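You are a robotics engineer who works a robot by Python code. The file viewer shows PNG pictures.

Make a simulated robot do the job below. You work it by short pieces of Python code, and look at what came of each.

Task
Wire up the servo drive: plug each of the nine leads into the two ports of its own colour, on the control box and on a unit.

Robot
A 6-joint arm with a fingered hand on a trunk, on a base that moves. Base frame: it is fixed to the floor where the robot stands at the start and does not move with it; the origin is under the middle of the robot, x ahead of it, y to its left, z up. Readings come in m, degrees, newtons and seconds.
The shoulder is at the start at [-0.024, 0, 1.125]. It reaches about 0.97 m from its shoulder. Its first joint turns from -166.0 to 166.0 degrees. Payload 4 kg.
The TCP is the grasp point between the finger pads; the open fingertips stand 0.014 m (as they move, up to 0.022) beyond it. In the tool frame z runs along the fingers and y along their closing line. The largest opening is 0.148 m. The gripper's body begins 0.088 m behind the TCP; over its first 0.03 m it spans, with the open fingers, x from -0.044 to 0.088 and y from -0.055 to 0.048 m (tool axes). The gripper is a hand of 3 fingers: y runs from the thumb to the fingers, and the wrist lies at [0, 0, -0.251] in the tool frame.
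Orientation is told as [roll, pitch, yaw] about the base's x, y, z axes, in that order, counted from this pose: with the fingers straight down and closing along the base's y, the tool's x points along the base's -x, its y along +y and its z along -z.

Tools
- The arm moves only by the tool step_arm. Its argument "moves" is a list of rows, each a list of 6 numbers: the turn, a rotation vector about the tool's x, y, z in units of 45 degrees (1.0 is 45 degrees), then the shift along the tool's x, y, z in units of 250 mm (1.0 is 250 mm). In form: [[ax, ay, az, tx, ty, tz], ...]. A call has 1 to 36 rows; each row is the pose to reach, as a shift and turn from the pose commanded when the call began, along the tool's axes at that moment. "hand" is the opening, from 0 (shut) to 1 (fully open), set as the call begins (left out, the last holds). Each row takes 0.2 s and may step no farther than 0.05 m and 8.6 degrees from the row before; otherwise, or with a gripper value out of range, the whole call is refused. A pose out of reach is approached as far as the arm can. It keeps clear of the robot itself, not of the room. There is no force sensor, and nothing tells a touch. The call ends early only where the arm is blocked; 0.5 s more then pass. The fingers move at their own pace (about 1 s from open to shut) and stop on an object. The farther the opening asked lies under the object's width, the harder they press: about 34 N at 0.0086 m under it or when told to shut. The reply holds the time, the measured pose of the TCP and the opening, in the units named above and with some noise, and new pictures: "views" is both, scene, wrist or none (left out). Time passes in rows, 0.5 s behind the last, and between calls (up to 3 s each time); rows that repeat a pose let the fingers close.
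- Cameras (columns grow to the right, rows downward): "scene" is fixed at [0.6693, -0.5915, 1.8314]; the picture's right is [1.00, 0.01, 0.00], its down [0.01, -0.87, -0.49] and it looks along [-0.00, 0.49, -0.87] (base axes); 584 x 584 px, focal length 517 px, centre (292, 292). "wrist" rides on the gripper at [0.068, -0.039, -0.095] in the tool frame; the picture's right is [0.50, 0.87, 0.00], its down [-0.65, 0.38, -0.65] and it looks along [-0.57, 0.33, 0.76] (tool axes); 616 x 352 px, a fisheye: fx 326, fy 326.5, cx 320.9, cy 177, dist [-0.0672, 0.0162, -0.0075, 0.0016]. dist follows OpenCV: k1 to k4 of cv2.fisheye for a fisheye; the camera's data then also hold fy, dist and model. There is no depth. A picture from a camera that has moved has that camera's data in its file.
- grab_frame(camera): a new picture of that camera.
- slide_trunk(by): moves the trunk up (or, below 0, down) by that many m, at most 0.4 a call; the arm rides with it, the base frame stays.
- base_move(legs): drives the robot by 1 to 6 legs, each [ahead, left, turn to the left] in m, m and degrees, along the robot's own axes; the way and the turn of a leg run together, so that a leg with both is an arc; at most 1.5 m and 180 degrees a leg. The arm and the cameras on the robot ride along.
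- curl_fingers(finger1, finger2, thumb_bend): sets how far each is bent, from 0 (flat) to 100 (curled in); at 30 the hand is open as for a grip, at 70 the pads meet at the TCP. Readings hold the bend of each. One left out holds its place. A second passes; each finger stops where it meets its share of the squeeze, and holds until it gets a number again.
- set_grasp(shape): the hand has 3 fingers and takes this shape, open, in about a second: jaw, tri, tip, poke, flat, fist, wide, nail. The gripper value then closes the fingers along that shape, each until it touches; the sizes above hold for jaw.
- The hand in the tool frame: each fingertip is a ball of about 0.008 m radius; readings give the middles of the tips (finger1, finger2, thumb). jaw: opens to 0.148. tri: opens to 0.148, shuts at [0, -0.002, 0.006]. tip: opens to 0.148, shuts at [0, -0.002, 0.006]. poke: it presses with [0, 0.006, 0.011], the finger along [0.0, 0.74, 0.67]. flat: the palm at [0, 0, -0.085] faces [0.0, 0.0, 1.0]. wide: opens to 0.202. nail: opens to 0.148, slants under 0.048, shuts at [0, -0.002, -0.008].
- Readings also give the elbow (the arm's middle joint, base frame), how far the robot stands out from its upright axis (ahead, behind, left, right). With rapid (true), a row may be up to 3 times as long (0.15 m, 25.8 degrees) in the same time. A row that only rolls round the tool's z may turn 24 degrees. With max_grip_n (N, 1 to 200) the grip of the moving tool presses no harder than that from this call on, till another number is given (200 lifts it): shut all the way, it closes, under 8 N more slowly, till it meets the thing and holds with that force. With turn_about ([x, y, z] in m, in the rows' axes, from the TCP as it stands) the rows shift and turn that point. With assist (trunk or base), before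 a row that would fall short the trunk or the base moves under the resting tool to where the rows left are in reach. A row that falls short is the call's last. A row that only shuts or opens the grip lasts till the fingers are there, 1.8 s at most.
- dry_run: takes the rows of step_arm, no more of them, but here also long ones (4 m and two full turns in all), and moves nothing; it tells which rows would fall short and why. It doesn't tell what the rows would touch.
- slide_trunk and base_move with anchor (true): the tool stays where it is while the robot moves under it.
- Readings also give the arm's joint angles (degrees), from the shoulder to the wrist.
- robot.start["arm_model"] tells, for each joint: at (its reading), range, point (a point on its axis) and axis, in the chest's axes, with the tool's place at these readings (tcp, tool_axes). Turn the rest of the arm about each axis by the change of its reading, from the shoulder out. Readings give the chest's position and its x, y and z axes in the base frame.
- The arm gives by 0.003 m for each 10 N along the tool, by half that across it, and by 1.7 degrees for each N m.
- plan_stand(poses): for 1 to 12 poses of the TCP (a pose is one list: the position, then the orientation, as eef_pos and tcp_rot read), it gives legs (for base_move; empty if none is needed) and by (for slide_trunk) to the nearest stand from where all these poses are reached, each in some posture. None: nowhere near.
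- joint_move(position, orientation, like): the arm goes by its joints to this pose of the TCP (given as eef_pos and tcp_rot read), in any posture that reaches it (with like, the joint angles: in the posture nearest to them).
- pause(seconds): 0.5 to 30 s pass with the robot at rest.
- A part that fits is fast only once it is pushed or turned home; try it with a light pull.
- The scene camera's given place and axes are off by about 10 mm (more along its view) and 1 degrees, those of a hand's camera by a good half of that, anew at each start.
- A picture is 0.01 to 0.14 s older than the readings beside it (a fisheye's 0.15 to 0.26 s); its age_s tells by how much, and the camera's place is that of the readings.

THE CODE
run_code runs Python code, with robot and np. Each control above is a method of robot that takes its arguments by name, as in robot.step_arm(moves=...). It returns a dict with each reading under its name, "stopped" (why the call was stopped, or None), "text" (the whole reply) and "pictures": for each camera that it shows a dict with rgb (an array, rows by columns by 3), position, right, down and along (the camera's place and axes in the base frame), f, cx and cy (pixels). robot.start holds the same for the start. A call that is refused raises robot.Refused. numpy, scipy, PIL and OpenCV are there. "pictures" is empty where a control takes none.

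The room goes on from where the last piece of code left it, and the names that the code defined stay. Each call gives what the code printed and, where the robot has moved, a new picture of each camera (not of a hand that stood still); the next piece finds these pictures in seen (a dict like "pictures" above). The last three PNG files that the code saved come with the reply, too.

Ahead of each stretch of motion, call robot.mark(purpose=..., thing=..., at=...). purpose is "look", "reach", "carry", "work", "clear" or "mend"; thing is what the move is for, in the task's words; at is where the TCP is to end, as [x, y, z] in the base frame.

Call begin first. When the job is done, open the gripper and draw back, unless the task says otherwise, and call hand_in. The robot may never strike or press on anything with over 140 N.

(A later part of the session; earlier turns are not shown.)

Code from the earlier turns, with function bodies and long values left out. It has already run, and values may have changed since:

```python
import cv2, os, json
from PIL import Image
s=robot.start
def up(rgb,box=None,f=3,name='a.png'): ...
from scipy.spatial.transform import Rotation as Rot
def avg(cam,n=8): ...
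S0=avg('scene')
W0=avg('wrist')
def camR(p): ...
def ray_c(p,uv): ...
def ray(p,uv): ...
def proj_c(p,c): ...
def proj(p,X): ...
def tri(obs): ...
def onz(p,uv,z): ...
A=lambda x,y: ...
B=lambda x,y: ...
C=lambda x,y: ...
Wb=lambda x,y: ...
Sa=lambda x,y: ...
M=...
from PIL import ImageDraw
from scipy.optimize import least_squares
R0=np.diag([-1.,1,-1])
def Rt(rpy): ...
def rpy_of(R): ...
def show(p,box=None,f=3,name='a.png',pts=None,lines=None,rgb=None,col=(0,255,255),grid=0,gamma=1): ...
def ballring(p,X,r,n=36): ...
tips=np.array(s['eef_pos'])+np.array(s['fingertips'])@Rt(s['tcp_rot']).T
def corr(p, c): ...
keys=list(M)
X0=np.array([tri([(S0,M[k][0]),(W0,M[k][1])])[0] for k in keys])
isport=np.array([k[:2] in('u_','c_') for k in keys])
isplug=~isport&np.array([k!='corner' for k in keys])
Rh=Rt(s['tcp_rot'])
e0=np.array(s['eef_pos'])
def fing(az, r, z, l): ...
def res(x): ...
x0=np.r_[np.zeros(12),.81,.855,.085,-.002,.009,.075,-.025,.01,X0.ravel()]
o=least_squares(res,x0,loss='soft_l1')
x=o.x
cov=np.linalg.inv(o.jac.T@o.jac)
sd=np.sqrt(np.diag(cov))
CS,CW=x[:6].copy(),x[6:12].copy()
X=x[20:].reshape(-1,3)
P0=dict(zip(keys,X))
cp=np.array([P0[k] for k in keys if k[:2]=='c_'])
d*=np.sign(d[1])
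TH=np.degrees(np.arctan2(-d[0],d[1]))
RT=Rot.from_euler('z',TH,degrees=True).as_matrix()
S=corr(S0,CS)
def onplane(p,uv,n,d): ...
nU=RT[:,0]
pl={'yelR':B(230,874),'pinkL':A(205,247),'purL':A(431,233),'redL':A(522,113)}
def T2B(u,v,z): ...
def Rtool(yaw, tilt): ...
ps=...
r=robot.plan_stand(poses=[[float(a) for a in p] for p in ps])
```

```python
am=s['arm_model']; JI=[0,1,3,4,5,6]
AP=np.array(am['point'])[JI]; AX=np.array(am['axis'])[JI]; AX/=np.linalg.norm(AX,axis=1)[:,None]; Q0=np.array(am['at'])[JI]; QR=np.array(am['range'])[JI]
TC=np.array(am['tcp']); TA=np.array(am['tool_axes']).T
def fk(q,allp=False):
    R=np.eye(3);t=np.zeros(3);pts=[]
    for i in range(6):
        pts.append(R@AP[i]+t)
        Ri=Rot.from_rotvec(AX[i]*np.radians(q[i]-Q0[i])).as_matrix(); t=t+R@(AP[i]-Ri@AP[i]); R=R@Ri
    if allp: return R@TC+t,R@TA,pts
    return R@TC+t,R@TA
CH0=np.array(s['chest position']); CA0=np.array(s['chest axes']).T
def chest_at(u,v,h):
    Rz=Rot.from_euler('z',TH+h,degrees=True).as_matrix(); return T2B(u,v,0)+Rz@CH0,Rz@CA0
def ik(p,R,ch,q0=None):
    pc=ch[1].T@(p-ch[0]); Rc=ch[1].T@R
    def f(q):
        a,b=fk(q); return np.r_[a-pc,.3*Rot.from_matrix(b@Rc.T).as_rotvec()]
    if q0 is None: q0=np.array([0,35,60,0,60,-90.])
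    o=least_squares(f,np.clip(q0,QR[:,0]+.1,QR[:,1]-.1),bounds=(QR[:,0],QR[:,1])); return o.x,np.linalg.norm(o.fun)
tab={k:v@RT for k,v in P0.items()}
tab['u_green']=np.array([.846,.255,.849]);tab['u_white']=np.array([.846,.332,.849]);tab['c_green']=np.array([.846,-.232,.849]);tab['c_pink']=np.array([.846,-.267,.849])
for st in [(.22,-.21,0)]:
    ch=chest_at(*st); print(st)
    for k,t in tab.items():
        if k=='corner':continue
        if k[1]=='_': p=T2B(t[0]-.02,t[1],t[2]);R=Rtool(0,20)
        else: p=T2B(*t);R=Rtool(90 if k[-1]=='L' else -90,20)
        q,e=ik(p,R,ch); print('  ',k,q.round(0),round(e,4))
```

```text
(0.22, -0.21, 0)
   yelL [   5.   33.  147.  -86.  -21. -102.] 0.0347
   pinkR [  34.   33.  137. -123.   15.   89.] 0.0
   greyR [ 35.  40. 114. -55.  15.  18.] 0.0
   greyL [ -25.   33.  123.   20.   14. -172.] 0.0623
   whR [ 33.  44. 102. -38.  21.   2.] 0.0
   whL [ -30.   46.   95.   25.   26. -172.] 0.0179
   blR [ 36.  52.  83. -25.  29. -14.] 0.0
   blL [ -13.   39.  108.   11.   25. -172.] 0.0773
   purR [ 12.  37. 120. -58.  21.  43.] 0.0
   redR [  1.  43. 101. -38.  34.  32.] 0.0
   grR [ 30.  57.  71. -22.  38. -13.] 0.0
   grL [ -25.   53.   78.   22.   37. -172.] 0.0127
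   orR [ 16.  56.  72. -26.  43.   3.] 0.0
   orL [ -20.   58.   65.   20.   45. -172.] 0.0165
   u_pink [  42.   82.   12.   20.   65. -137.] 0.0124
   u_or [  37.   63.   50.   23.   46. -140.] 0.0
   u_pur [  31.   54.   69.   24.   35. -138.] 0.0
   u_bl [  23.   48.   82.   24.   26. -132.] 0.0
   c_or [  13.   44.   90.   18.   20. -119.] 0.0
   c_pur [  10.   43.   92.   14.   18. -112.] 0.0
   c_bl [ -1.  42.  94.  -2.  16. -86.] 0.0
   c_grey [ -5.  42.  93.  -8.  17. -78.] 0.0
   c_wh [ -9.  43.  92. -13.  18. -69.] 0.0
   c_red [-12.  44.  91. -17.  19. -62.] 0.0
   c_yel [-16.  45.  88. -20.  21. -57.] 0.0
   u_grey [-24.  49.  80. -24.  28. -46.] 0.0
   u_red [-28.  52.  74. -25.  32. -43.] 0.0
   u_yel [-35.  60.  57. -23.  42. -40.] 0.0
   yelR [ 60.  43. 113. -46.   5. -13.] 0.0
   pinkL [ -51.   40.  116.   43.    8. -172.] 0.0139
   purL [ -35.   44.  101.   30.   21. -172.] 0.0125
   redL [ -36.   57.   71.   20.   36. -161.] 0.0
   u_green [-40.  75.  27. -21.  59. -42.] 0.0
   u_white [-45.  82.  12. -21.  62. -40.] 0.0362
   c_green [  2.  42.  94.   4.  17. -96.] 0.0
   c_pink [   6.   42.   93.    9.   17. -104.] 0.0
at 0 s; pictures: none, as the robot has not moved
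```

```python
# grip frame G: x_G = plug direction (horizontal), z_G up.  Plug direction in the tool frame: azimuth PHI
def Rtool(yaw,tilt,phi=120):
    return Rot.from_euler('z',TH+yaw,degrees=True).as_matrix()@Rot.from_euler('y',-tilt,degrees=True).as_matrix()@Rot.from_euler('z',-(180-phi),degrees=True).as_matrix()@R0
R=Rtool(-TH,0); print((R@np.array([np.cos(np.radians(120)),np.sin(np.radians(120)),0])).round(3))
L1=np.linalg.norm(AP[2]-AP[1]); WR=np.array([0,0,-.251]); L2=np.linalg.norm(TC+TA@WR-AP[2])
def quick(p,R,ch):
    w=ch[1].T@(p+R@WR-ch[0])-AP[1]; D=np.linalg.norm(w); c=(D*D-L1*L1-L2*L2)/(2*L1*L2)
    if abs(c)>1: return 0,0,D
    el=np.degrees(np.arccos(c)); az=np.arctan2(w[1],w[0]); e=np.arcsin(w[2]/D)-np.arccos((D*D+L2*L2-L1*L1)/(2*D*L2))
    fa=np.array([np.cos(e)*np.cos(az),np.cos(e)*np.sin(az),np.sin(e)]); z=ch[1].T@R[:,2]
    up_=np.array([-np.sin(e)*np.cos(az),-np.sin(e)*np.sin(az),np.cos(e)])
    return el,np.degrees(np.arccos(fa@z))*(1 if z@up_<0 else -1),D
leads={'or':['orR','orL','u_or','c_or'],'gr':['grR','grL','c_green','u_green'],'red':['redR','redL','c_red','u_red'],'bl':['blR','blL','u_bl','c_bl'],'wh':['whR','whL','c_wh','u_white'],'pur':['purR','purL','u_pur','c_pur'],'grey':['greyR','greyL','c_grey','u_grey'],'pink':['pinkR','pinkL','u_pink','c_pink'],'yel':['yelR','yelL','c_yel','u_yel']}
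def pose_of(k,tilt=18):
    t=tab[k]
    if k[1]=='_': return T2B(t[0]-.02,t[1],t[2]),Rtool(0,tilt)
    return T2B(*t),Rtool(90 if k[-1]=='L' else -90,tilt)
for st,dz in [((.20,-.25,0),0),((.20,-.25,0),-.12),((.20,-.06,0),-.12),((.14,-.38,0),-.12)]:
    ch=chest_at(*st); ch=(ch[0]+[0,0,dz],ch[1]); print(st,dz)
    for n,ks in leads.items(): print('  ',n,[(k,)+tuple(int(a) for a in quick(*pose_of(k),ch)[:2]) for k in ks])
```

```text
[1. 0. 0.]
(0.2, -0.25, 0) 0
   or [('orR', 56, 51), ('orL', 42, 55), ('u_or', 37, 52), ('c_or', 73, 30)]
   gr [('grR', 57, 46), ('grL', 56, 46), ('c_green', 74, 29), ('u_green', 0, 0)]
   red [('redR', 84, 41), ('redL', 42, 51), ('c_red', 68, 33), ('u_red', 46, 48)]
   bl [('blR', 71, 36), ('blL', 92, 33), ('u_bl', 66, 35), ('c_bl', 74, 29)]
   wh [('whR', 89, 28), ('whL', 74, 35), ('c_wh', 71, 31), ('u_white', 0, 0)]
   pur [('purR', 104, 27), ('purL', 80, 30), ('u_pur', 54, 42), ('c_pur', 74, 29)]
   grey [('greyR', 101, 20), ('greyL', 108, 20), ('c_grey', 73, 30), ('u_grey', 55, 42)]
   pink [('pinkR', 125, 12), ('pinkL', 96, 16), ('u_pink', 0, 0), ('c_pink', 74, 29)]
   yel [('yelR', 104, 10), ('yelL', 139, -17), ('c_yel', 65, 35), ('u_yel', 19, 63)]
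(0.2, -0.25, 0) -0.12
   or [('orR', 57, 61), ('orL', 43, 64), ('u_or', 35, 63), ('c_or', 71, 42)]
   gr [('grR', 58, 55), ('grL', 57, 56), ('c_green', 73, 41), ('u_green', 0, 0)]
   red [('redR', 85, 53), ('redL', 43, 60), ('c_red', 67, 45), ('u_red', 44, 58)]
   bl [('blR', 72, 47), ('blL', 93, 45), ('u_bl', 65, 46), ('c_bl', 73, 41)]
   wh [('whR', 90, 40), ('whL', 75, 46), ('c_wh', 70, 43), ('u_white', 0, 0)]
   pur [('purR', 105, 40), ('purL', 81, 41), ('u_pur', 53, 53), ('c_pur', 73, 41)]
   grey [('greyR', 102, 33), ('greyL', 109, 33), ('c_grey', 71, 42), ('u_grey', 53, 53)]
   pink [('pinkR', 126, 24), ('pinkL', 97, 30), ('u_pink', 0, 0), ('c_pink', 73, 41)]
   yel [('yelR', 105, 25), ('yelL', 140, 26), ('c_yel', 64, 47), ('u_yel', 15, 74)]
(0.2, -0.06, 0) -0.12
   or [('orR', 28, 70), ('orL', 60, 61), ('u_or', 0, 0), ('c_or', 54, 53)]
   gr [('grR', 0, 0), ('grL', 75, 53), ('c_green', 66, 45), ('u_green', 48, 56)]
   red [('redR', 79, 49), ('redL', 74, 49), ('c_red', 73, 41), ('u_red', 68, 44)]
   bl [('blR', 27, 66), ('blL', 92, 53), ('u_bl', 33, 64), ('c_bl', 69, 44)]
   wh [('whR', 60, 50), ('whL', 92, 44), ('c_wh', 72, 42), ('u_white', 29, 66)]
   pur [('purR', 92, 38), ('purL', 101, 38), ('u_pur', 0, 0), ('c_pur', 59, 50)]
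   grey [('greyR', 75, 42), ('greyL', 115, 40), ('c_grey', 71, 43), ('u_grey', 71, 42)]
   pink [('pinkR', 103, 27), ('pinkL', 122, 24), ('u_pink', 0, 0), ('c_pink', 63, 47)]
   yel [('yelR', 65, 43), ('yelL', 132, 41), ('c_yel', 73, 41), ('u_yel', 60, 49)]
(0.14, -0.38, 0) -0.12
   or [('orR', 40, 73), ('orL', 0, 0), ('u_or', 38, 60), ('c_or', 55, 50)]
   gr [('grR', 55, 61), ('grL', 0, 0), ('c_green', 50, 53), ('u_green', 0, 0)]
   red [('redR', 65, 66), ('redL', 0, 0), ('c_red', 28, 65), ('u_red', 0, 0)]
   bl [('blR', 72, 51), ('blL', 70, 52), ('u_bl', 55, 50), ('c_bl', 46, 55)]
   wh [('whR', 88, 46), ('whL', 32, 65), ('c_wh', 36, 61), ('u_white', 0, 0)]
   pur [('purR', 93, 51), ('purL', 40, 60), ('u_pur', 49, 54), ('c_pur', 54, 51)]
   grey [('greyR', 101, 40), ('greyL', 85, 41), ('c_grey', 42, 58), ('u_grey', 0, 0)]
   pink [('pinkR', 122, 34), ('pinkL', 62, 46), ('u_pink', 14, 73), ('c_pink', 52, 52)]
   yel [('yelR', 115, 25), ('yelL', 123, 25), ('c_yel', 15, 72), ('u_yel', 0, 0)]
at 0 s; pictures: none, as the robot has not moved
```

```python
LOG=[]; ST={}
def upd(r):
    global ST
    ST={k:v for k,v in r.items() if k not in('pictures','text')}; LOG.append(ST); return r
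robot.mark(purpose='reach',thing='orange lead',at=[0.398,-0.176,1.053])
r=upd(robot.slide_trunk(by=-0.13)); print(r['text'])
```

```text
clock: 2.2
eef_pos: [0.3972, -0.1766, 1.0543]
tcp_rot: [0.0, 0.2, 0.0]
finger_gap: 0.1478
shape: jaw
bend: [30.0, 30.0, 30.0]
fingertips: [[0.0706, 0.0404, 0.0054], [-0.0714, 0.0413, 0.0056], [0.0, -0.0822, 0.0061]]
joint angles: [25.8, 3.4, 0.0, 90.2, 5.0, 76.4, -116.6]
elbow: [0.0877, -0.0258, 1.3505]
trunk travel left (down, up): [-0.145, 0.172]
robot x, y, heading: [0.0001, 0.0027, 0.1]
stands out: [0.48, 0.316, 0.349, 0.268]
chest position: [-0.0669, -0.0007, 1.0024]
chest axes: [[0.9802, 0.0, -0.1978], [0.0, 1.0, 0.0], [0.1978, 0.0, 0.9802]]
at 2 s; pictures: scene, wrist
```

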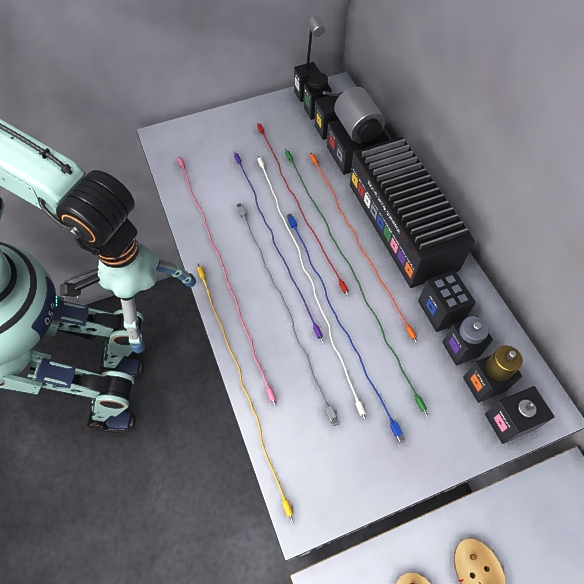

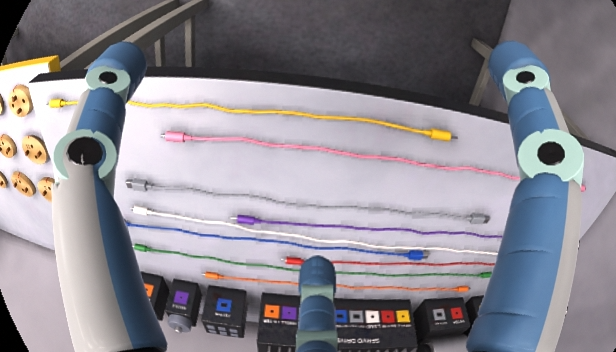

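```python
VIEWS=[]
def snap(n=6,scene=True):
    w=avg('wrist',n); w['st']=dict(ST); sc=avg('scene',2) if scene else None
    VIEWS.append((w,sc)); return w,sc
W0['st']={k:v for k,v in s.items() if k not in('pictures','text','arm_model')}; VIEWS.append((W0,S0))
w,sc=snap()
def toolpose_from_cam(w):
    return w['position'],camR(w)
for ww in (W0,w):
    st=ww['st']; R=Rt(st['tcp_rot']); print((R.T@(ww['position']-st['eef_pos'])).round(4),(R.T@camR(ww)).T.round(4))
S=corr(S0,CS)
for nm,uv,y in [('chest',(57,300),0),('kneeL',(133,335),.1),('kneeR',(128,402),-.1)]: print(nm,onplane(S,uv,[0,1,0],y).round(3))
show(sc,(0,150,240,450),4,'a.png',grid=20,gamma=.7)
print(robot.grab_frame(camera='wrist')['pictures']['wrist']['position'],w['position'])
```

```text
[ 0.0675 -0.04   -0.095 ] [[ 0.5005  0.8657  0.001 ]
 [-0.6549  0.3795 -0.6535]
 [-0.5661  0.3265  0.7569]]
[ 0.0658 -0.0384 -0.0938] [[ 0.5006  0.8657 -0.0011]
 [-0.6551  0.378  -0.6542]
 [-0.5658  0.3281  0.7563]]
chest [[0.066 0.    0.715]]
kneeL [[0.12 0.1  0.29]]
kneeR [[ 0.113 -0.1    0.207]]
[ 0.3317 -0.215   1.1483] [ 0.3317 -0.215   1.1483]
at 2 s; pictures: a.png
```

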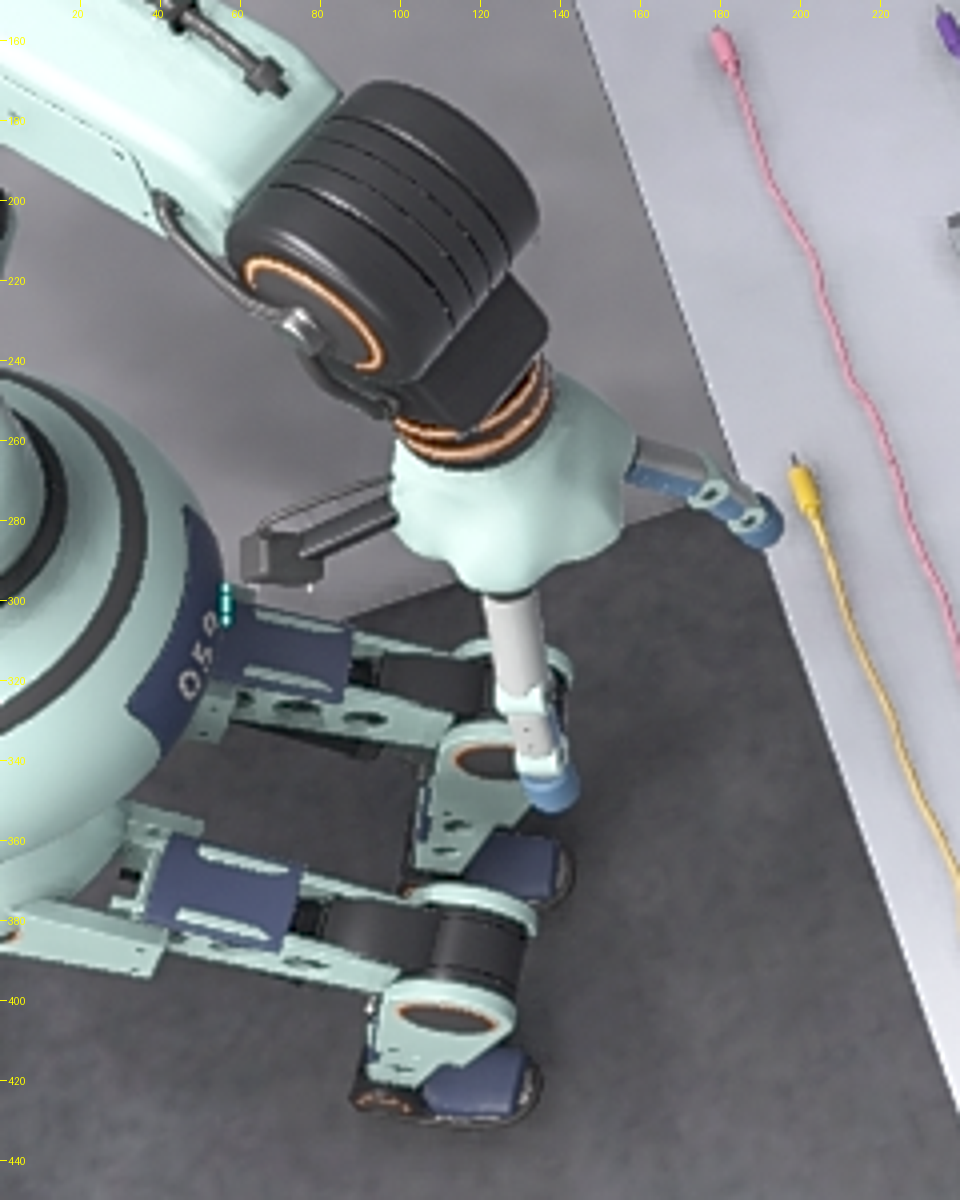

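```python
def leg_to(u,v,h=0):
    x,y,hd=ST['robot x, y, heading']; d=T2B(u,v,0)[:2]-[x,y]; th=np.radians(TH+h-hd)
    c,sn=np.cos(np.radians(hd)),np.sin(np.radians(hd)); d=np.array([[c,sn],[-sn,c]])@d
    V=np.eye(2) if abs(th)<1e-6 else np.array([[np.sin(th),-(1-np.cos(th))],[1-np.cos(th),np.sin(th)]])/th
    a=np.linalg.solve(V,d); return [float(a[0]),float(a[1]),float(np.degrees(th))]
lg=leg_to(.23,-.22); print(lg)
robot.mark(purpose='reach',thing='orange lead',at=[0.73,-0.13,1.054])
r=upd(robot.base_move(legs=[lg])); print(r['text'])
w,sc=snap()
print(np.r_[ST['robot x, y, heading'][:2],0]@RT)
show(w,None,2.5,'a.png',grid=50)
```

```text
[0.26917243830359633, -0.175241638308125, 22.238277909901008]
clock: 4.2
eef_pos: [0.7341, -0.1341, 1.052]
tcp_rot: [-0.1, 0.2, 22.2]
finger_gap: 0.1478
shape: jaw
bend: [30.0, 30.0, 30.0]
fingertips: [[0.0706, 0.0404, 0.0054], [-0.0714, 0.0413, 0.0056], [0.0, -0.0822, 0.0061]]
joint angles: [25.8, 3.3, 0.0, 90.4, 4.9, 76.1, -116.5]
elbow: [0.3897, -0.1126, 1.3497]
trunk travel left (down, up): [-0.145, 0.172]
robot x, y, heading: [0.2975, -0.1214, 22.2]
stands out: [0.481, 0.315, 0.348, 0.269]
chest position: [0.2356, -0.1449, 1.0021]
chest axes: [[0.9073, 0.3706, -0.1989], [-0.3781, 0.9258, 0.0004], [0.1843, 0.0749, 0.98]]
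[ 0.22903341 -0.22536173  0.        ]
at 4 s; pictures: scene, wrist, a.png
```

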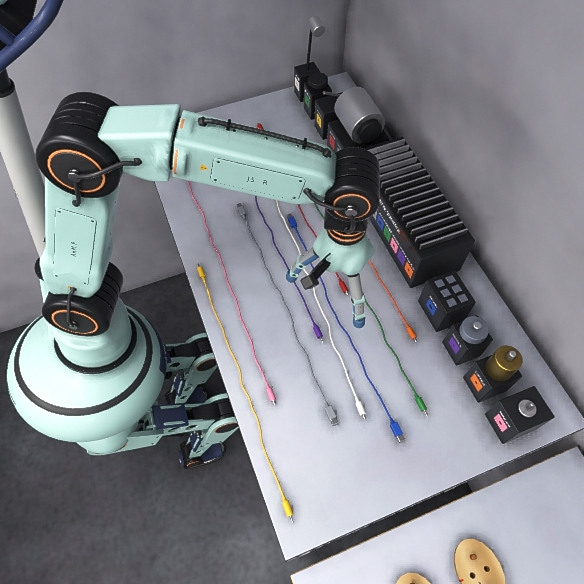

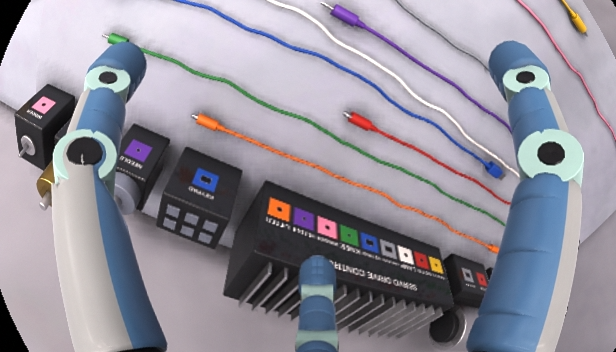

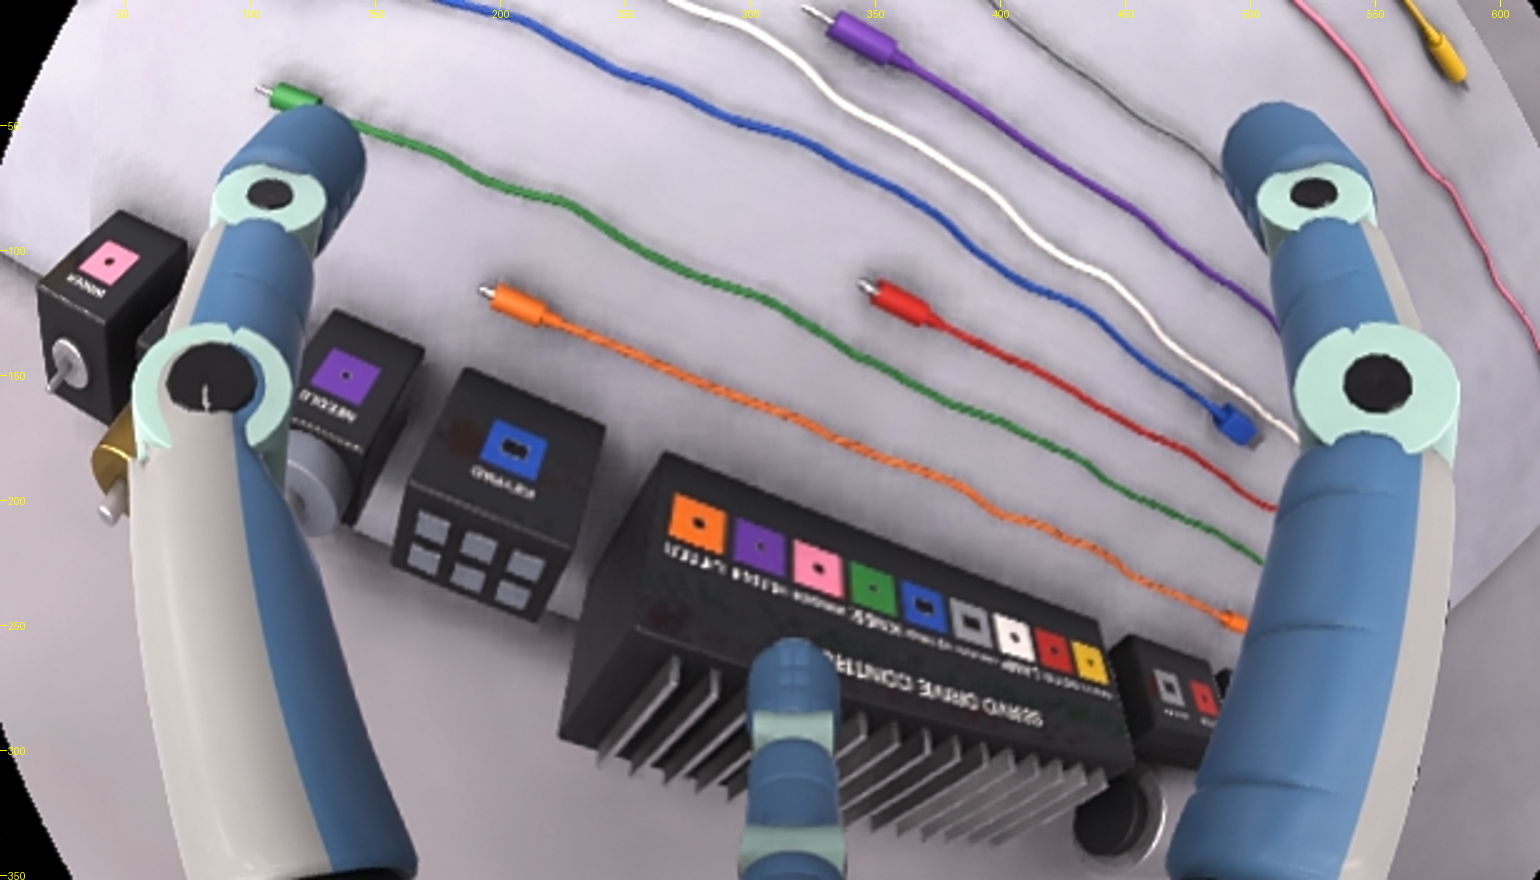

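```python
from scipy import ndimage as ndi
def sample(p,X):
    uv=proj(p,X.reshape(-1,3)).reshape(X.shape[:-1]+(2,)).astype(np.float32)-.5
    return cv2.remap(p.get('f32',p['rgb']).astype(np.float32),uv[...,0],uv[...,1],cv2.INTER_CUBIC,borderValue=(0,0,0))
def rect_port(p,c,half=.024,res=.0002):
    g=np.arange(-half,half+1e-9,res); a,b=np.meshgrid(g,g)
    X=c+(-a)[...,None]*RT[:,1]+(-b)[...,None]*np.array([0,0,1.]); return sample(p,X),X
PORTS=['u_pink','u_or','u_pur','u_bl','c_or','c_pur','c_pink','c_green','c_bl','c_grey','c_wh','c_red','c_yel','u_grey','u_red','u_yel','u_green','u_white']
PP={k:T2B(*tab[k]) for k in PORTS}
def sheet(ims,n,name,f=1):
    h,w_=ims[0].shape[:2]; rows=(len(ims)+n-1)//n; o=np.zeros((rows*(h+2),n*(w_+2),3),np.uint8)
    for i,m in enumerate(ims): o[(i//n)*(h+2):(i//n)*(h+2)+h,(i%n)*(w_+2):(i%n)*(w_+2)+w_]=np.clip(m,0,255)
    im=Image.fromarray(o); im=im.resize((int(im.width*f),int(im.height*f))); im.save(name)
ims=[]
for p in [corr(v[0],CW) for v in VIEWS]+[corr(S0,CS)]:
    for k in PORTS: ims.append(rect_port(p,PP[k],.028,.00035)[0])
sheet(ims,9,'a.png')
```

```text
at 4 s; pictures: a.png
```

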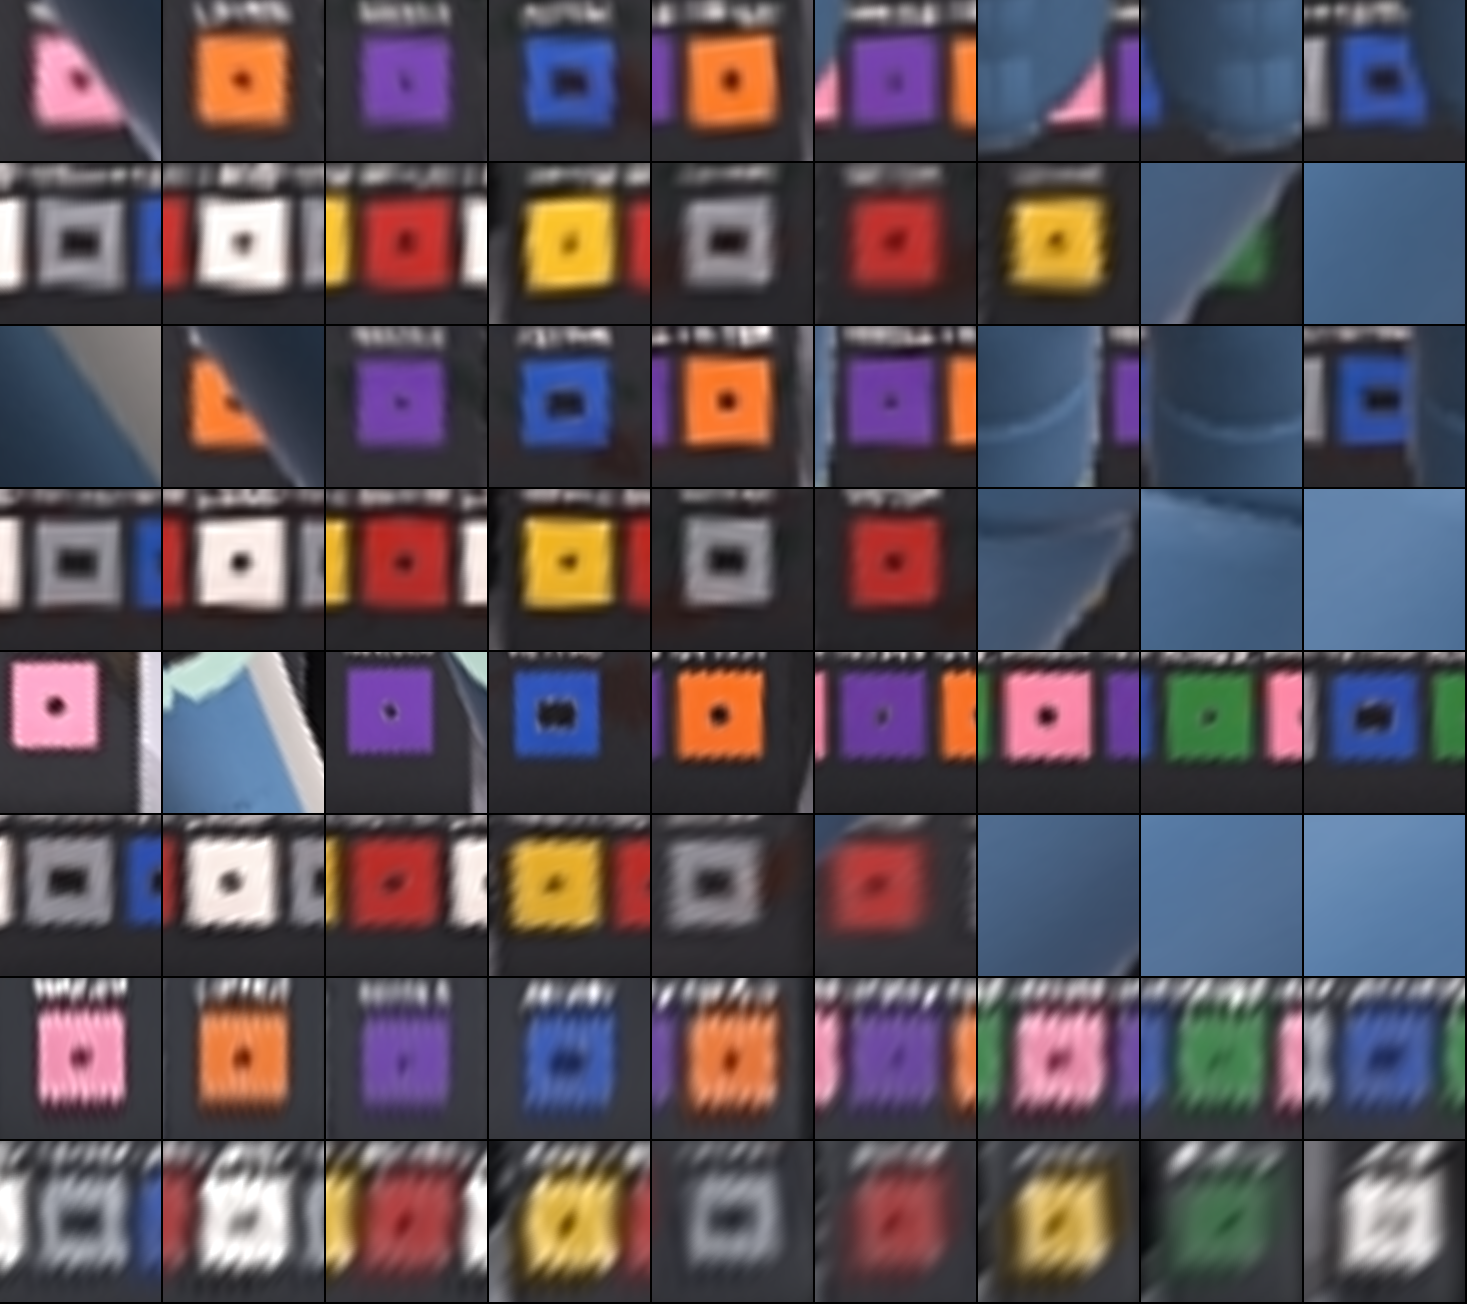

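```python
from scipy.special import erf
HOLE={k:((.0066,.0040) if k[2:] in('bl','grey') else (.0022,) if k[2:] in('pur','green','yel') else (.0032,)) for k in PORTS}
def fit_port(p,k,c=None,search=.014):
    c=PP[k] if c is None else c
    res_=.0003; im,X=rect_port(p,c,.02+search,res_); n=im.shape[0]; g=(np.arange(n)-(n-1)/2)*res_
    # coarse: template on brightness
    v=im.max(2); t=np.zeros((121,121),np.float32); gg=(np.arange(121)-60)*res_; a,b=np.meshgrid(gg,gg)
    t[(abs(a)<.015)&(abs(b)<.015)]=1; h=HOLE[k]
    t[((abs(a)<h[0])&(abs(b)<h[1])) if len(h)==2 else np.hypot(a,b)<h[0]]=0
    sc=cv2.matchTemplate(v.astype(np.float32),cv2.GaussianBlur(t,(0,0),2),cv2.TM_CCOEFF_NORMED); iy,ix=np.unravel_index(sc.argmax(),sc.shape)
    x0,y0=g[ix+60],g[iy+60]; a,b=np.meshgrid(g,g); m=(abs(a-x0)<.0178)&(abs(b-y0)<.0172)
    aa,bb=a[m][::2],b[m][::2]; Y=im.mean(2)[m][::2]*.5+v[m][::2]*.5
    def mod(x):
        sx,sy=abs(x[3]),abs(x[4]); da,db=aa-x[0],bb-x[1]
        box=lambda hx,hy:.25*(erf((hx-da)/sx)+erf((hx+da)/sx))*(erf((hy-db)/sy)+erf((hy+db)/sy))
        hole=box(*h) if len(h)==2 else box(h[0]*.886,h[0]*.886)
        Bm=np.c_[np.ones_like(da),box(x[2],x[2]),hole]; co=np.linalg.lstsq(Bm,Y,rcond=None)[0]; return (Bm@co-Y)/max(co[1],10)
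    o=least_squares(mod,[x0,y0,.015,.001,.001],x_scale=.001); x=o.x; rms=np.sqrt(np.mean(o.fun**2))
    Xc=c-x[0]*RT[:,1]-x[1]*np.array([0,0,1.]); return proj(p,Xc)[0],rms,x[2],sc.max(),Xc
OBS=[]  # (view index or -1 for scene, name, uv, sigma)
def add_ports(vi,names=None,search=.014,verbose=True,add=True):
    p=corr(S0,CS) if vi<0 else corr(VIEWS[vi][0],CW); out=[]
    for k in names or PORTS:
        uv0=proj(p,PP[k])[0]
        if not(8<uv0[0]<p['rgb'].shape[1]-8 and 8<uv0[1]<p['rgb'].shape[0]-8): continue
        uv,rms,hs,sc,Xc=fit_port(p,k,search=search); ok=rms<.115 and abs(hs-.015)<.0013 and sc>.7
        if ok and add:
            OBS[:]=[o for o in OBS if not(o[0]==vi and o[1]==k)]; OBS.append((vi,k,uv,.2))
        if ok or verbose>1: out.append(f"{k}{'' if ok else '(x)'}:{rms:.2f},{hs*2000:.1f},{((Xc-PP[k])@RT*1000)[1:].round(1)}")
    if verbose: print(vi,out)
for vi in(-1,0,1,2): add_ports(vi,verbose=2)
```

```text
-1 ['u_pink(x):0.00,515.9,[-0.5  0.8]', 'u_or:0.04,30.4,[-0.2  0.6]', 'u_pur:0.04,31.4,[ 0.1 -0.7]', 'u_bl(x):0.00,1337.9,[-0.2 -1.2]', 'c_or(x):0.00,903.2,[-0.1 -0.5]', 'c_pur(x):0.00,1118.4,[ 0.1 -0.1]', 'c_pink(x):0.00,1019.3,[-0.9  0. ]', 'c_green(x):0.00,1067.1,[ 0.  -0.2]', 'c_bl(x):0.00,1494.3,[-1.2  0.3]', 'c_grey(x):0.00,1288.2,[-1.2 -0.3]', 'c_wh(x):0.00,1043.9,[-0.9  0.1]', 'c_red(x):0.00,1101.0,[-0.9 -0.1]', 'c_yel(x):0.00,704.7,[-0.9 -0.8]', 'u_grey(x):0.00,1575.3,[-0.6  1. ]', 'u_red(x):0.00,1219.8,[-1.5  0.1]', 'u_yel(x):0.00,1196.8,[-1.5 -0.5]', 'u_green(x):0.00,1314.3,[-0.9 -0.5]', 'u_white(x):0.00,1203.8,[-2.9 -0.2]']
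0 ['u_pink(x):0.00,622.6,[ 1.5 -0.8]', 'u_or:0.03,30.7,[0.4 0.3]', 'u_pur(x):0.00,957.5,[-0. -0.]', 'u_bl(x):0.00,1554.5,[-0.  -0.3]', 'c_or(x):0.00,841.3,[ 0.1 -0.2]', 'c_pur(x):0.00,974.2,[0.3 0.1]', 'c_pink(x):0.00,947.8,[-1. -1.]', 'c_green(x):0.00,225.2,[-14.6  -3.7]', 'c_bl(x):0.00,22.1,[0.3 0.3]', 'c_grey(x):0.00,1493.2,[-0.1  0.1]', 'c_wh(x):0.00,865.8,[-0.3  0. ]', 'c_red(x):0.00,1190.2,[-0.3  0.1]', 'c_yel(x):0.00,770.4,[-0.6  0.1]', 'u_grey(x):0.00,1322.0,[1.1 0.7]', 'u_red:0.03,29.6,[-0.2  0.7]', 'u_yel(x):0.00,1080.1,[0.1 0.4]', 'u_green(x):0.00,259.3,[0.2 1.5]', 'u_white(x):0.00,5.7,[ -8.7 -13.2]']
1 ['u_pink(x):0.00,2.2,[ 66.3 -50.4]', 'u_or(x):0.00,687.7,[4.5 0.4]', 'u_pur:0.03,29.7,[1.8 1.4]', 'u_bl(x):0.00,1382.8,[1.3 1.3]', 'c_or:0.04,29.6,[1.5 1.8]', 'c_pur:0.04,29.2,[1.6 1.8]', 'c_pink(x):0.00,726.3,[0.4 1.8]', 'c_green(x):0.00,1495.9,[-17.7 -16.5]', 'c_bl(x):0.00,21.8,[1.2 2.2]', 'c_grey(x):0.00,1280.8,[0.9 2.1]', 'c_wh:0.05,30.4,[0.6 2.4]', 'c_red(x):0.00,928.5,[0.3 2.4]', 'c_yel(x):0.00,702.9,[0.3 2.4]', 'u_grey(x):0.00,1240.7,[1.5 2.9]', 'u_red:0.03,30.1,[0.1 2.7]', 'u_yel(x):0.00,1152.5,[ 6.9 -5.5]', 'u_green(x):0.00,1927.8,[-0.6  4.3]', 'u_white(x):0.00,2739.6,[16.4 13.4]']
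2 ['u_pink:0.04,29.6,[8.8 9.4]', 'u_or(x):0.00,182.6,[ 0.4 15.8]', 'u_pur:0.04,29.4,[5.6 7.6]', 'u_bl:0.05,29.6,[4.4 6.4]', 'c_or:0.05,29.7,[4.2 6.2]', 'c_pur:0.04,29.5,[4.2 6. ]', 'c_pink:0.04,29.9,[3.6 5.9]', 'c_green:0.05,29.3,[4.1 5.6]', 'c_bl(x):0.00,1369.1,[3.6 5.4]', 'c_grey(x):0.00,1195.3,[3.9 5. ]', 'c_wh:0.05,30.9,[3.9 4.8]', 'c_red(x):0.00,1034.8,[4.2 4.5]', 'c_yel(x):0.00,844.0,[4.5 4. ]', 'u_grey(x):0.00,1425.6,[6.3 4.3]', 'u_red(x):0.00,5.7,[6.3 3.6]', 'u_yel(x):0.00,703.5,[-11.3 -15.3]', 'u_green(x):0.00,3202.5,[26.1 -0.4]', 'u_white(x):0.00,1682.3,[26.8 18.5]']
at 4 s; pictures: none, as the robot has not moved
```

```python
def fit_port(p,k,c=None,search=.014):
    c=PP[k] if c is None else c
    res_=.0003; im,X=rect_port(p,c,.02+search,res_); n=im.shape[0]; g=(np.arange(n)-(n-1)/2)*res_
    v=im.max(2); t=np.zeros((121,121),np.float32); gg=(np.arange(121)-60)*res_; a,b=np.meshgrid(gg,gg)
    t[(abs(a)<.015)&(abs(b)<.015)]=1; h=HOLE[k]
    t[((abs(a)<h[0])&(abs(b)<h[1])) if len(h)==2 else np.hypot(a,b)<h[0]]=0
    sc=cv2.matchTemplate(v.astype(np.float32),cv2.GaussianBlur(t,(0,0),2),cv2.TM_CCOEFF_NORMED); iy,ix=np.unravel_index(sc.argmax(),sc.shape)
    x0,y0=g[ix+60],g[iy+60]; a,b=np.meshgrid(g,g); m=(abs(a-x0)<.0178)&(abs(b-y0)<.0172)
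    aa,bb=a[m][::2],b[m][::2]; Y=im.mean(2)[m][::2]*.5+v[m][::2]*.5; nrm=max(np.percentile(Y,70)-np.percentile(Y,5),10)
    def mod(x):
        sx,sy=x[3],x[4]; da,db=aa-x[0],bb-x[1]
        box=lambda hx,hy:.25*(erf((hx-da)/sx)+erf((hx+da)/sx))*(erf((hy-db)/sy)+erf((hy+db)/sy))
        hole=box(*h) if len(h)==2 else box(h[0]*.886,h[0]*.886)
        Bm=np.c_[np.ones_like(da),box(x[2],x[2]),hole]; co=np.linalg.lstsq(Bm,Y,rcond=None)[0]; return (Bm@co-Y)/nrm
    o=least_squares(mod,[x0,y0,.015,.001,.001],x_scale=.001,bounds=([x0-.003,y0-.003,.012,.0002,.0002],[x0+.003,y0+.003,.018,.005,.005])); x=o.x; rms=np.sqrt(np.mean(o.fun**2))
    Xc=c-x[0]*RT[:,1]-x[1]*np.array([0,0,1.]); return proj(p,Xc)[0],rms,x[2],sc.max(),Xc
OBS.clear()
for vi in(-1,0,1,2): add_ports(vi,verbose=2)
```

```text
-1 ['u_pink:0.08,30.0,[-0.5  0.8]', 'u_or:0.04,30.2,[-0.2  0.5]', 'u_pur:0.05,29.9,[ 0.1 -0.7]', 'u_bl:0.09,30.0,[-0.2 -1.3]', 'c_or:0.09,29.9,[-0.2 -0.5]', 'c_pur:0.08,29.1,[0.1 0. ]', 'c_pink:0.11,30.8,[-0.8  0.1]', 'c_green(x):0.13,29.2,[-0.   0.1]', 'c_bl:0.11,29.7,[-1.2  0.3]', 'c_grey(x):0.14,30.3,[-1.1 -0.3]', 'c_wh(x):0.12,32.6,[-0.8  0.1]', 'c_red(x):0.14,29.2,[-0.9 -0. ]', 'c_yel(x):0.15,31.8,[-0.9 -0.8]', 'u_grey(x):0.13,30.4,[-0.6  1. ]', 'u_red:0.10,29.3,[-1.5  0.1]', 'u_yel(x):0.12,30.3,[-1.5 -0.5]', 'u_green(x):0.14,28.4,[-0.9 -0.4]', 'u_white(x):0.14,32.4,[-2.9 -0.1]']
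0 ['u_pink(x):0.27,25.9,[ 2.6 -1.3]', 'u_or:0.04,30.1,[0.4 0.3]', 'u_pur:0.05,29.9,[-0. -0.]', 'u_bl:0.09,30.1,[-0.1 -0.4]', 'c_or:0.07,30.2,[ 0.1 -0.1]', 'c_pur:0.06,29.5,[0.3 0.1]', 'c_pink(x):0.55,36.0,[-0.2 -0.2]', 'c_green(x):0.22,30.0,[-16.8  -1.5]', 'c_bl(x):0.18,27.8,[0.6 0.3]', 'c_grey:0.10,29.0,[-0.1  0.1]', 'c_wh:0.07,29.9,[-0.3  0.1]', 'c_red:0.07,29.3,[-0.3  0.2]', 'c_yel:0.08,30.7,[-0.5  0.1]', 'u_grey:0.09,29.5,[1.  0.8]', 'u_red:0.04,28.9,[-0.2  0.7]', 'u_yel:0.07,29.7,[0.1 0.5]', 'u_green(x):0.23,36.0,[2.7 3.9]', 'u_white(x):0.10,36.0,[-12.9 -13.8]']
1 ['u_pink(x):0.33,29.8,[-1.2  0. ]', 'u_or(x):0.33,24.0,[ 6.8 -1.2]', 'u_pur:0.03,29.4,[1.8 1.4]', 'u_bl:0.08,29.8,[1.3 1.3]', 'c_or:0.04,29.3,[1.5 1.8]', 'c_pur:0.05,28.9,[1.6 1.8]', 'c_pink(x):0.25,34.7,[1.2 2.1]', 'c_green(x):0.37,29.9,[-18.9 -18. ]', 'c_bl(x):0.13,29.3,[1.2 2.1]', 'c_grey:0.08,29.2,[0.8 2.2]', 'c_wh:0.06,29.6,[0.6 2.4]', 'c_red:0.06,29.4,[0.3 2.4]', 'c_yel:0.06,29.9,[0.2 2.4]', 'u_grey:0.07,29.9,[1.5 2.9]', 'u_red:0.04,29.5,[0.1 2.7]', 'u_yel(x):0.52,35.2,[ 8.7 -7.2]', 'u_green(x):0.26,34.9,[0.3 3.3]', 'u_white(x):0.15,36.0,[12.   9.3]']
2 ['u_pink:0.04,29.6,[8.8 9.4]', 'u_or(x):0.27,28.8,[ 0.6 18.9]', 'u_pur:0.04,29.3,[5.6 7.6]', 'u_bl:0.05,29.4,[4.4 6.4]', 'c_or:0.05,29.5,[4.2 6.2]', 'c_pur:0.04,29.3,[4.2 6. ]', 'c_pink:0.05,29.6,[3.6 5.9]', 'c_green:0.05,29.1,[4.1 5.6]', 'c_bl:0.07,29.4,[3.6 5.4]', 'c_grey:0.07,29.5,[3.9 5. ]', 'c_wh:0.06,29.8,[3.9 4.8]', 'c_red:0.06,29.3,[4.1 4.6]', 'c_yel:0.06,30.0,[4.6 4. ]', 'u_grey:0.09,30.0,[6.3 4.3]', 'u_red:0.07,28.2,[6.2 3.6]', 'u_yel(x):0.32,36.0,[ -9.3 -15. ]', 'u_green(x):0.23,34.6,[ 18.9 -12.9]', 'u_white(x):0.24,33.6,[18.9 18.9]']
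at 4 s; pictures: none, as the robot has not moved
```

```python
S=corr(S0,CS)
for k in PORTS:
    uv=fit_port(S,k,search=.005)[0]; OBS[:]=[o for o in OBS if not(o[0]==-1 and o[1]==k)]; OBS.append((-1,k,uv,.2))
for k in keys:
    if k[1]!='_' and k!='corner': OBS.append((-1,k,np.array(M[k][0]),.4)); OBS.append((0,k,np.array(M[k][1]),.4))
for k,uv in {'orR':Wb(520,305),'redR':Wb(901,303),'purR':Wb(861,38),'blL':Wb(1236,425),'yelL':Wb(1448,58)}.items(): OBS.append((2,k,np.array(uv),.6))
BAS={}
def BA(verbose=True,sp=.0003,sr=.0004):
    global CS,CW,TH,RT,U0,ZP,ZT,PP
    pk=sorted({o[1] for o in OBS if o[1] not in PORTS}); vs=sorted({o[0] for o in OBS if o[0]>=0})
    x0=np.r_[CS,CW,np.radians(TH),BAS.get('U0',.846),BAS.get('ZP',.849),BAS.get('ZA',.811),[(PP[k]@RT)[1] for k in PORTS],np.array([P0[k][:2] for k in pk]).ravel(),np.zeros(6*len(vs))]
    npk=len(pk); grp={v:[o for o in OBS if o[0]==v] for v in [-1]+vs}
    def pts(x):
        Rz=Rot.from_euler('z',x[12]).as_matrix(); d={k:Rz@np.array([x[13],x[16+i],x[14]]) for i,k in enumerate(PORTS)}
        d.update({k:np.r_[x[34+2*i:36+2*i],x[15]] for i,k in enumerate(pk)}); return d
    def f(x):
        d=pts(x); r=[]; dv=x[34+2*npk:].reshape(-1,6)
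        for v,os_ in grp.items():
            p=corr(S0,x[:6]) if v<0 else corr(VIEWS[v][0],x[6:12]+dv[vs.index(v)])
            r.append(((proj(p,np.array([d[o[1]] for o in os_]))-np.array([o[2] for o in os_]))/np.array([o[3] for o in os_])[:,None]).ravel())
        r.append(x[:6]/np.array([.008,.008,.015,.015,.015,.015])); r.append(x[6:12]/np.array([.005,.005,.008,.009,.009,.009])); r.append((dv/np.array([sp]*3+[sr]*3)).ravel())
        return np.concatenate(r)
    o=least_squares(f,x0,loss='soft_l1',x_scale=.001); x=o.x; sd=np.sqrt(np.diag(np.linalg.inv(o.jac.T@o.jac)))
    CS,CW=x[:6].copy(),x[6:12].copy(); TH=np.degrees(x[12]); RT=Rot.from_euler('z',x[12]).as_matrix(); U0,ZP=x[13],x[14]; BAS.update(U0=U0,ZP=ZP,ZA=x[15],dv=dict(zip(vs,x[34+2*npk:].reshape(-1,6))))
    d=pts(x); PP={k:d[k] for k in PORTS}; P0.update(d)
    if verbose:
        print('rms',np.sqrt(np.mean(o.fun**2)).round(2),'CS',CS.round(4),'CW',CW.round(4),'sd',sd[6:12].round(4)); print('TH %.2f U0 %.4f ZP %.4f ZA %.4f'%(TH,U0,ZP,x[15]),sd[12:16].round(4))
        print({k:round(float(x[16+i]),4) for i,k in enumerate(PORTS)})
BA(); print({k:(v*1000).round(2) for k,v in BAS['dv'].items()})
```

```text
rms 0.64 CS [-0.0066 -0.0019 -0.0097 -0.0046 -0.0086 -0.0149] CW [ 0.0072  0.0003  0.0044 -0.0074  0.0047 -0.0137] sd [0.005  0.0043 0.0068 0.0017 0.004  0.0047]
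TH 23.32 U0 0.8389 ZP 0.8636 ZA 0.8233 [0.0063 0.0032 0.0066 0.0065]
{'u_pink': -0.71, 'u_or': -0.6242, 'u_pur': -0.5385, 'u_bl': -0.4426, 'c_or': -0.3422, 'c_pur': -0.3068, 'c_pink': -0.2719, 'c_green': -0.2367, 'c_bl': -0.2017, 'c_grey': -0.1666, 'c_wh': -0.1314, 'c_red': -0.0964, 'c_yel': -0.0614, 'u_grey': 0.0294, 'u_red': 0.0773, 'u_yel': 0.1627, 'u_green': 0.2438, 'u_white': 0.3181}
{0: array([ 0.25,  0.13, -0.02, -0.16,  1.29, -0.62]), 1: array([-0.23,  0.  , -0.05, -0.02, -0.24, -0.02]), 2: array([ 0.  , -0.14,  0.07,  0.17, -0.18,  0.65])}
at 4 s; pictures: none, as the robot has not moved
```

```python
from scipy.spatial.transform import Slerp
el=np.arctan2(.6535,.7569); RCN=np.array([[.5,np.sqrt(.75),0],[-np.sqrt(.75)*np.cos(el),.5*np.cos(el),-np.sin(el)],[-np.sqrt(.75)*np.sin(el),.5*np.sin(el),np.cos(el)]]).T
TCN=np.array([.0675,-.039,-.0947])
def tool_of(w):
    R=camR(w); U,_,Vt=np.linalg.svd(R); R=U@Vt@RCN.T; return np.array(w['position'])-R@TCN,R
def now():
    return tool_of(robot.grab_frame(camera='wrist')['pictures']['wrist'])
def RG(yaw,tilt,side,roll=0,pitch=0):
    E=lambda a,d:Rot.from_euler(a,d,degrees=True).as_matrix()
    return E('z',TH+yaw)@E('y',-pitch)@E('x',-side*roll)@E('y',-tilt)@E('z',-60 if side>0 else 0)@R0
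def ang(Ra,Rb): return np.degrees(np.linalg.norm(Rot.from_matrix(Ra.T@Rb).as_rotvec()))
def path(wps,start,v=.04,wv=7.5,blend=.03,nmin=2,vend=None):
    P=[start[0]]+[np.array(a[0],float) for a in wps]; Rs=[start[1]]+[a[1] for a in wps]
    L=[max(np.linalg.norm(P[i+1]-P[i]),ang(Rs[i],Rs[i+1])*v/wv,1e-5) for i in range(len(P)-1)]; s_=np.r_[0,np.cumsum(L)]
    N=400; t=np.linspace(0,s_[-1],N); pp=np.array([np.interp(t,s_,np.array(P)[:,j]) for j in range(3)]).T
    q=Slerp(s_,Rot.from_matrix(Rs))(np.clip(t,0,s_[-1])).as_quat()
    for i in range(1,N):
        if q[i]@q[i-1]<0: q[i]*=-1
    Z=np.c_[pp,q]
    if len(P)>2 and blend>0:
        k=int(min(blend/s_[-1]*N,N//3))
        if k>0:
            E=np.r_[2*Z[0]-Z[k:0:-1],Z,2*Z[-1]-Z[-2:-k-2:-1]]; ker=np.bartlett(2*k+1); ker/=ker.sum(); Z=np.array([np.convolve(E[:,j],ker,'valid') for j in range(7)]).T
    # trapezoid speed
    n=max(nmin,int(np.ceil(s_[-1]/v)))
    while True:
        wts=np.minimum(1,np.minimum((np.arange(n)+.8)/2.2,(n-np.arange(n)-.3)/3.)); d=wts/wts.sum()*s_[-1]
        if d.max()<=v*1.001: break
        n+=1
    ss=np.cumsum(d); Zs=np.array([np.interp(ss,t,Z[:,j]) for j in range(7)]).T
    out=[(z[:3],Rot.from_quat(z[3:]).as_matrix()) for z in Zs]; out[-1]=(P[-1],Rs[-1]); return out
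def rows_of(ps,start):
    return [[float(a) for a in np.r_[np.degrees(Rot.from_matrix(start[1].T@R).as_rotvec())/45,start[1].T@(p-start[0])/.25]] for p,R in ps]
def send(ps,**kw):
    global CMD
    r=upd(robot.step_arm(moves=rows_of(ps,CMD),**kw)); CMD=ps[-1]
    if r['stopped']: print('STOPPED',r['stopped'],r['text']); CMD=now()
    return r
def go(wps,v=.04,wv=7.5,blend=.03,dry=False,nmin=2,**kw):
    ps=path(wps,CMD,v,wv,blend,nmin)
    if dry: print(len(ps),robot.dry_run(moves=rows_of(ps,CMD))['text']); return
    return send(ps,**kw)
def mark(pu,th,p): robot.mark(purpose=pu,thing=th,at=[round(float(a),4) for a in p])
def rep():
    p,R=now(); print('tcp(T)',(p@RT).round(4),'err mm',((p-CMD[0])@RT*1000).round(1),'deg',(np.degrees(Rot.from_matrix(R@CMD[1].T).as_rotvec())@RT).round(2),'q',ST['joint angles'],'bend',ST['bend'],'tips',ST['fingertips'])
CMD=now(); print(CMD[0],ST['eef_pos'],rpy_of(CMD[1]))
t=P0['orL']@RT; print(t)
hov=(T2B(t[0]-.015,t[1]-.02,.92),RG(90,18,1,5))
go([hov],dry=True)
mark('reach','orange lead, left plug',P0['orL'])
r=go([hov],hand=.35); rep(); w,sc=snap(); add_ports(len(VIEWS)-1)
show(w,None,2.5,'a.png',grid=50); show(sc,(200,40,400,240),5,'b.png',grid=20)
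```

```text
[ 0.73338014 -0.1339122   1.05252844] [0.7341, -0.1341, 1.052] [-0.06585104  0.02275308 22.18753618]
[0.78941762 0.07729902 0.82334942]
15 every row is in reach
fingertips at the last pose, as now bent (base frame): [[0.611, 0.328, 0.907], [0.695, 0.438, 0.939], [0.752, 0.315, 0.896]]
tcp(T) [0.7722 0.0567 0.9196] err mm [-2.2 -0.6 -0.4] deg [ 0.18  0.17 -0.09] q [-22.8, 29.3, 0.0, 73.5, 13.0, 56.3, -106.1] bend [56.0, 56.0, 56.0] tips [[0.0293, 0.0166, 0.0056], [-0.0286, 0.0172, 0.0056], [0.0004, -0.0333, 0.0066]]
3 ['u_white:0.10,27.6,[-11.6   3.7]']
at 8 s; pictures: scene, wrist, a.png, b.png
```

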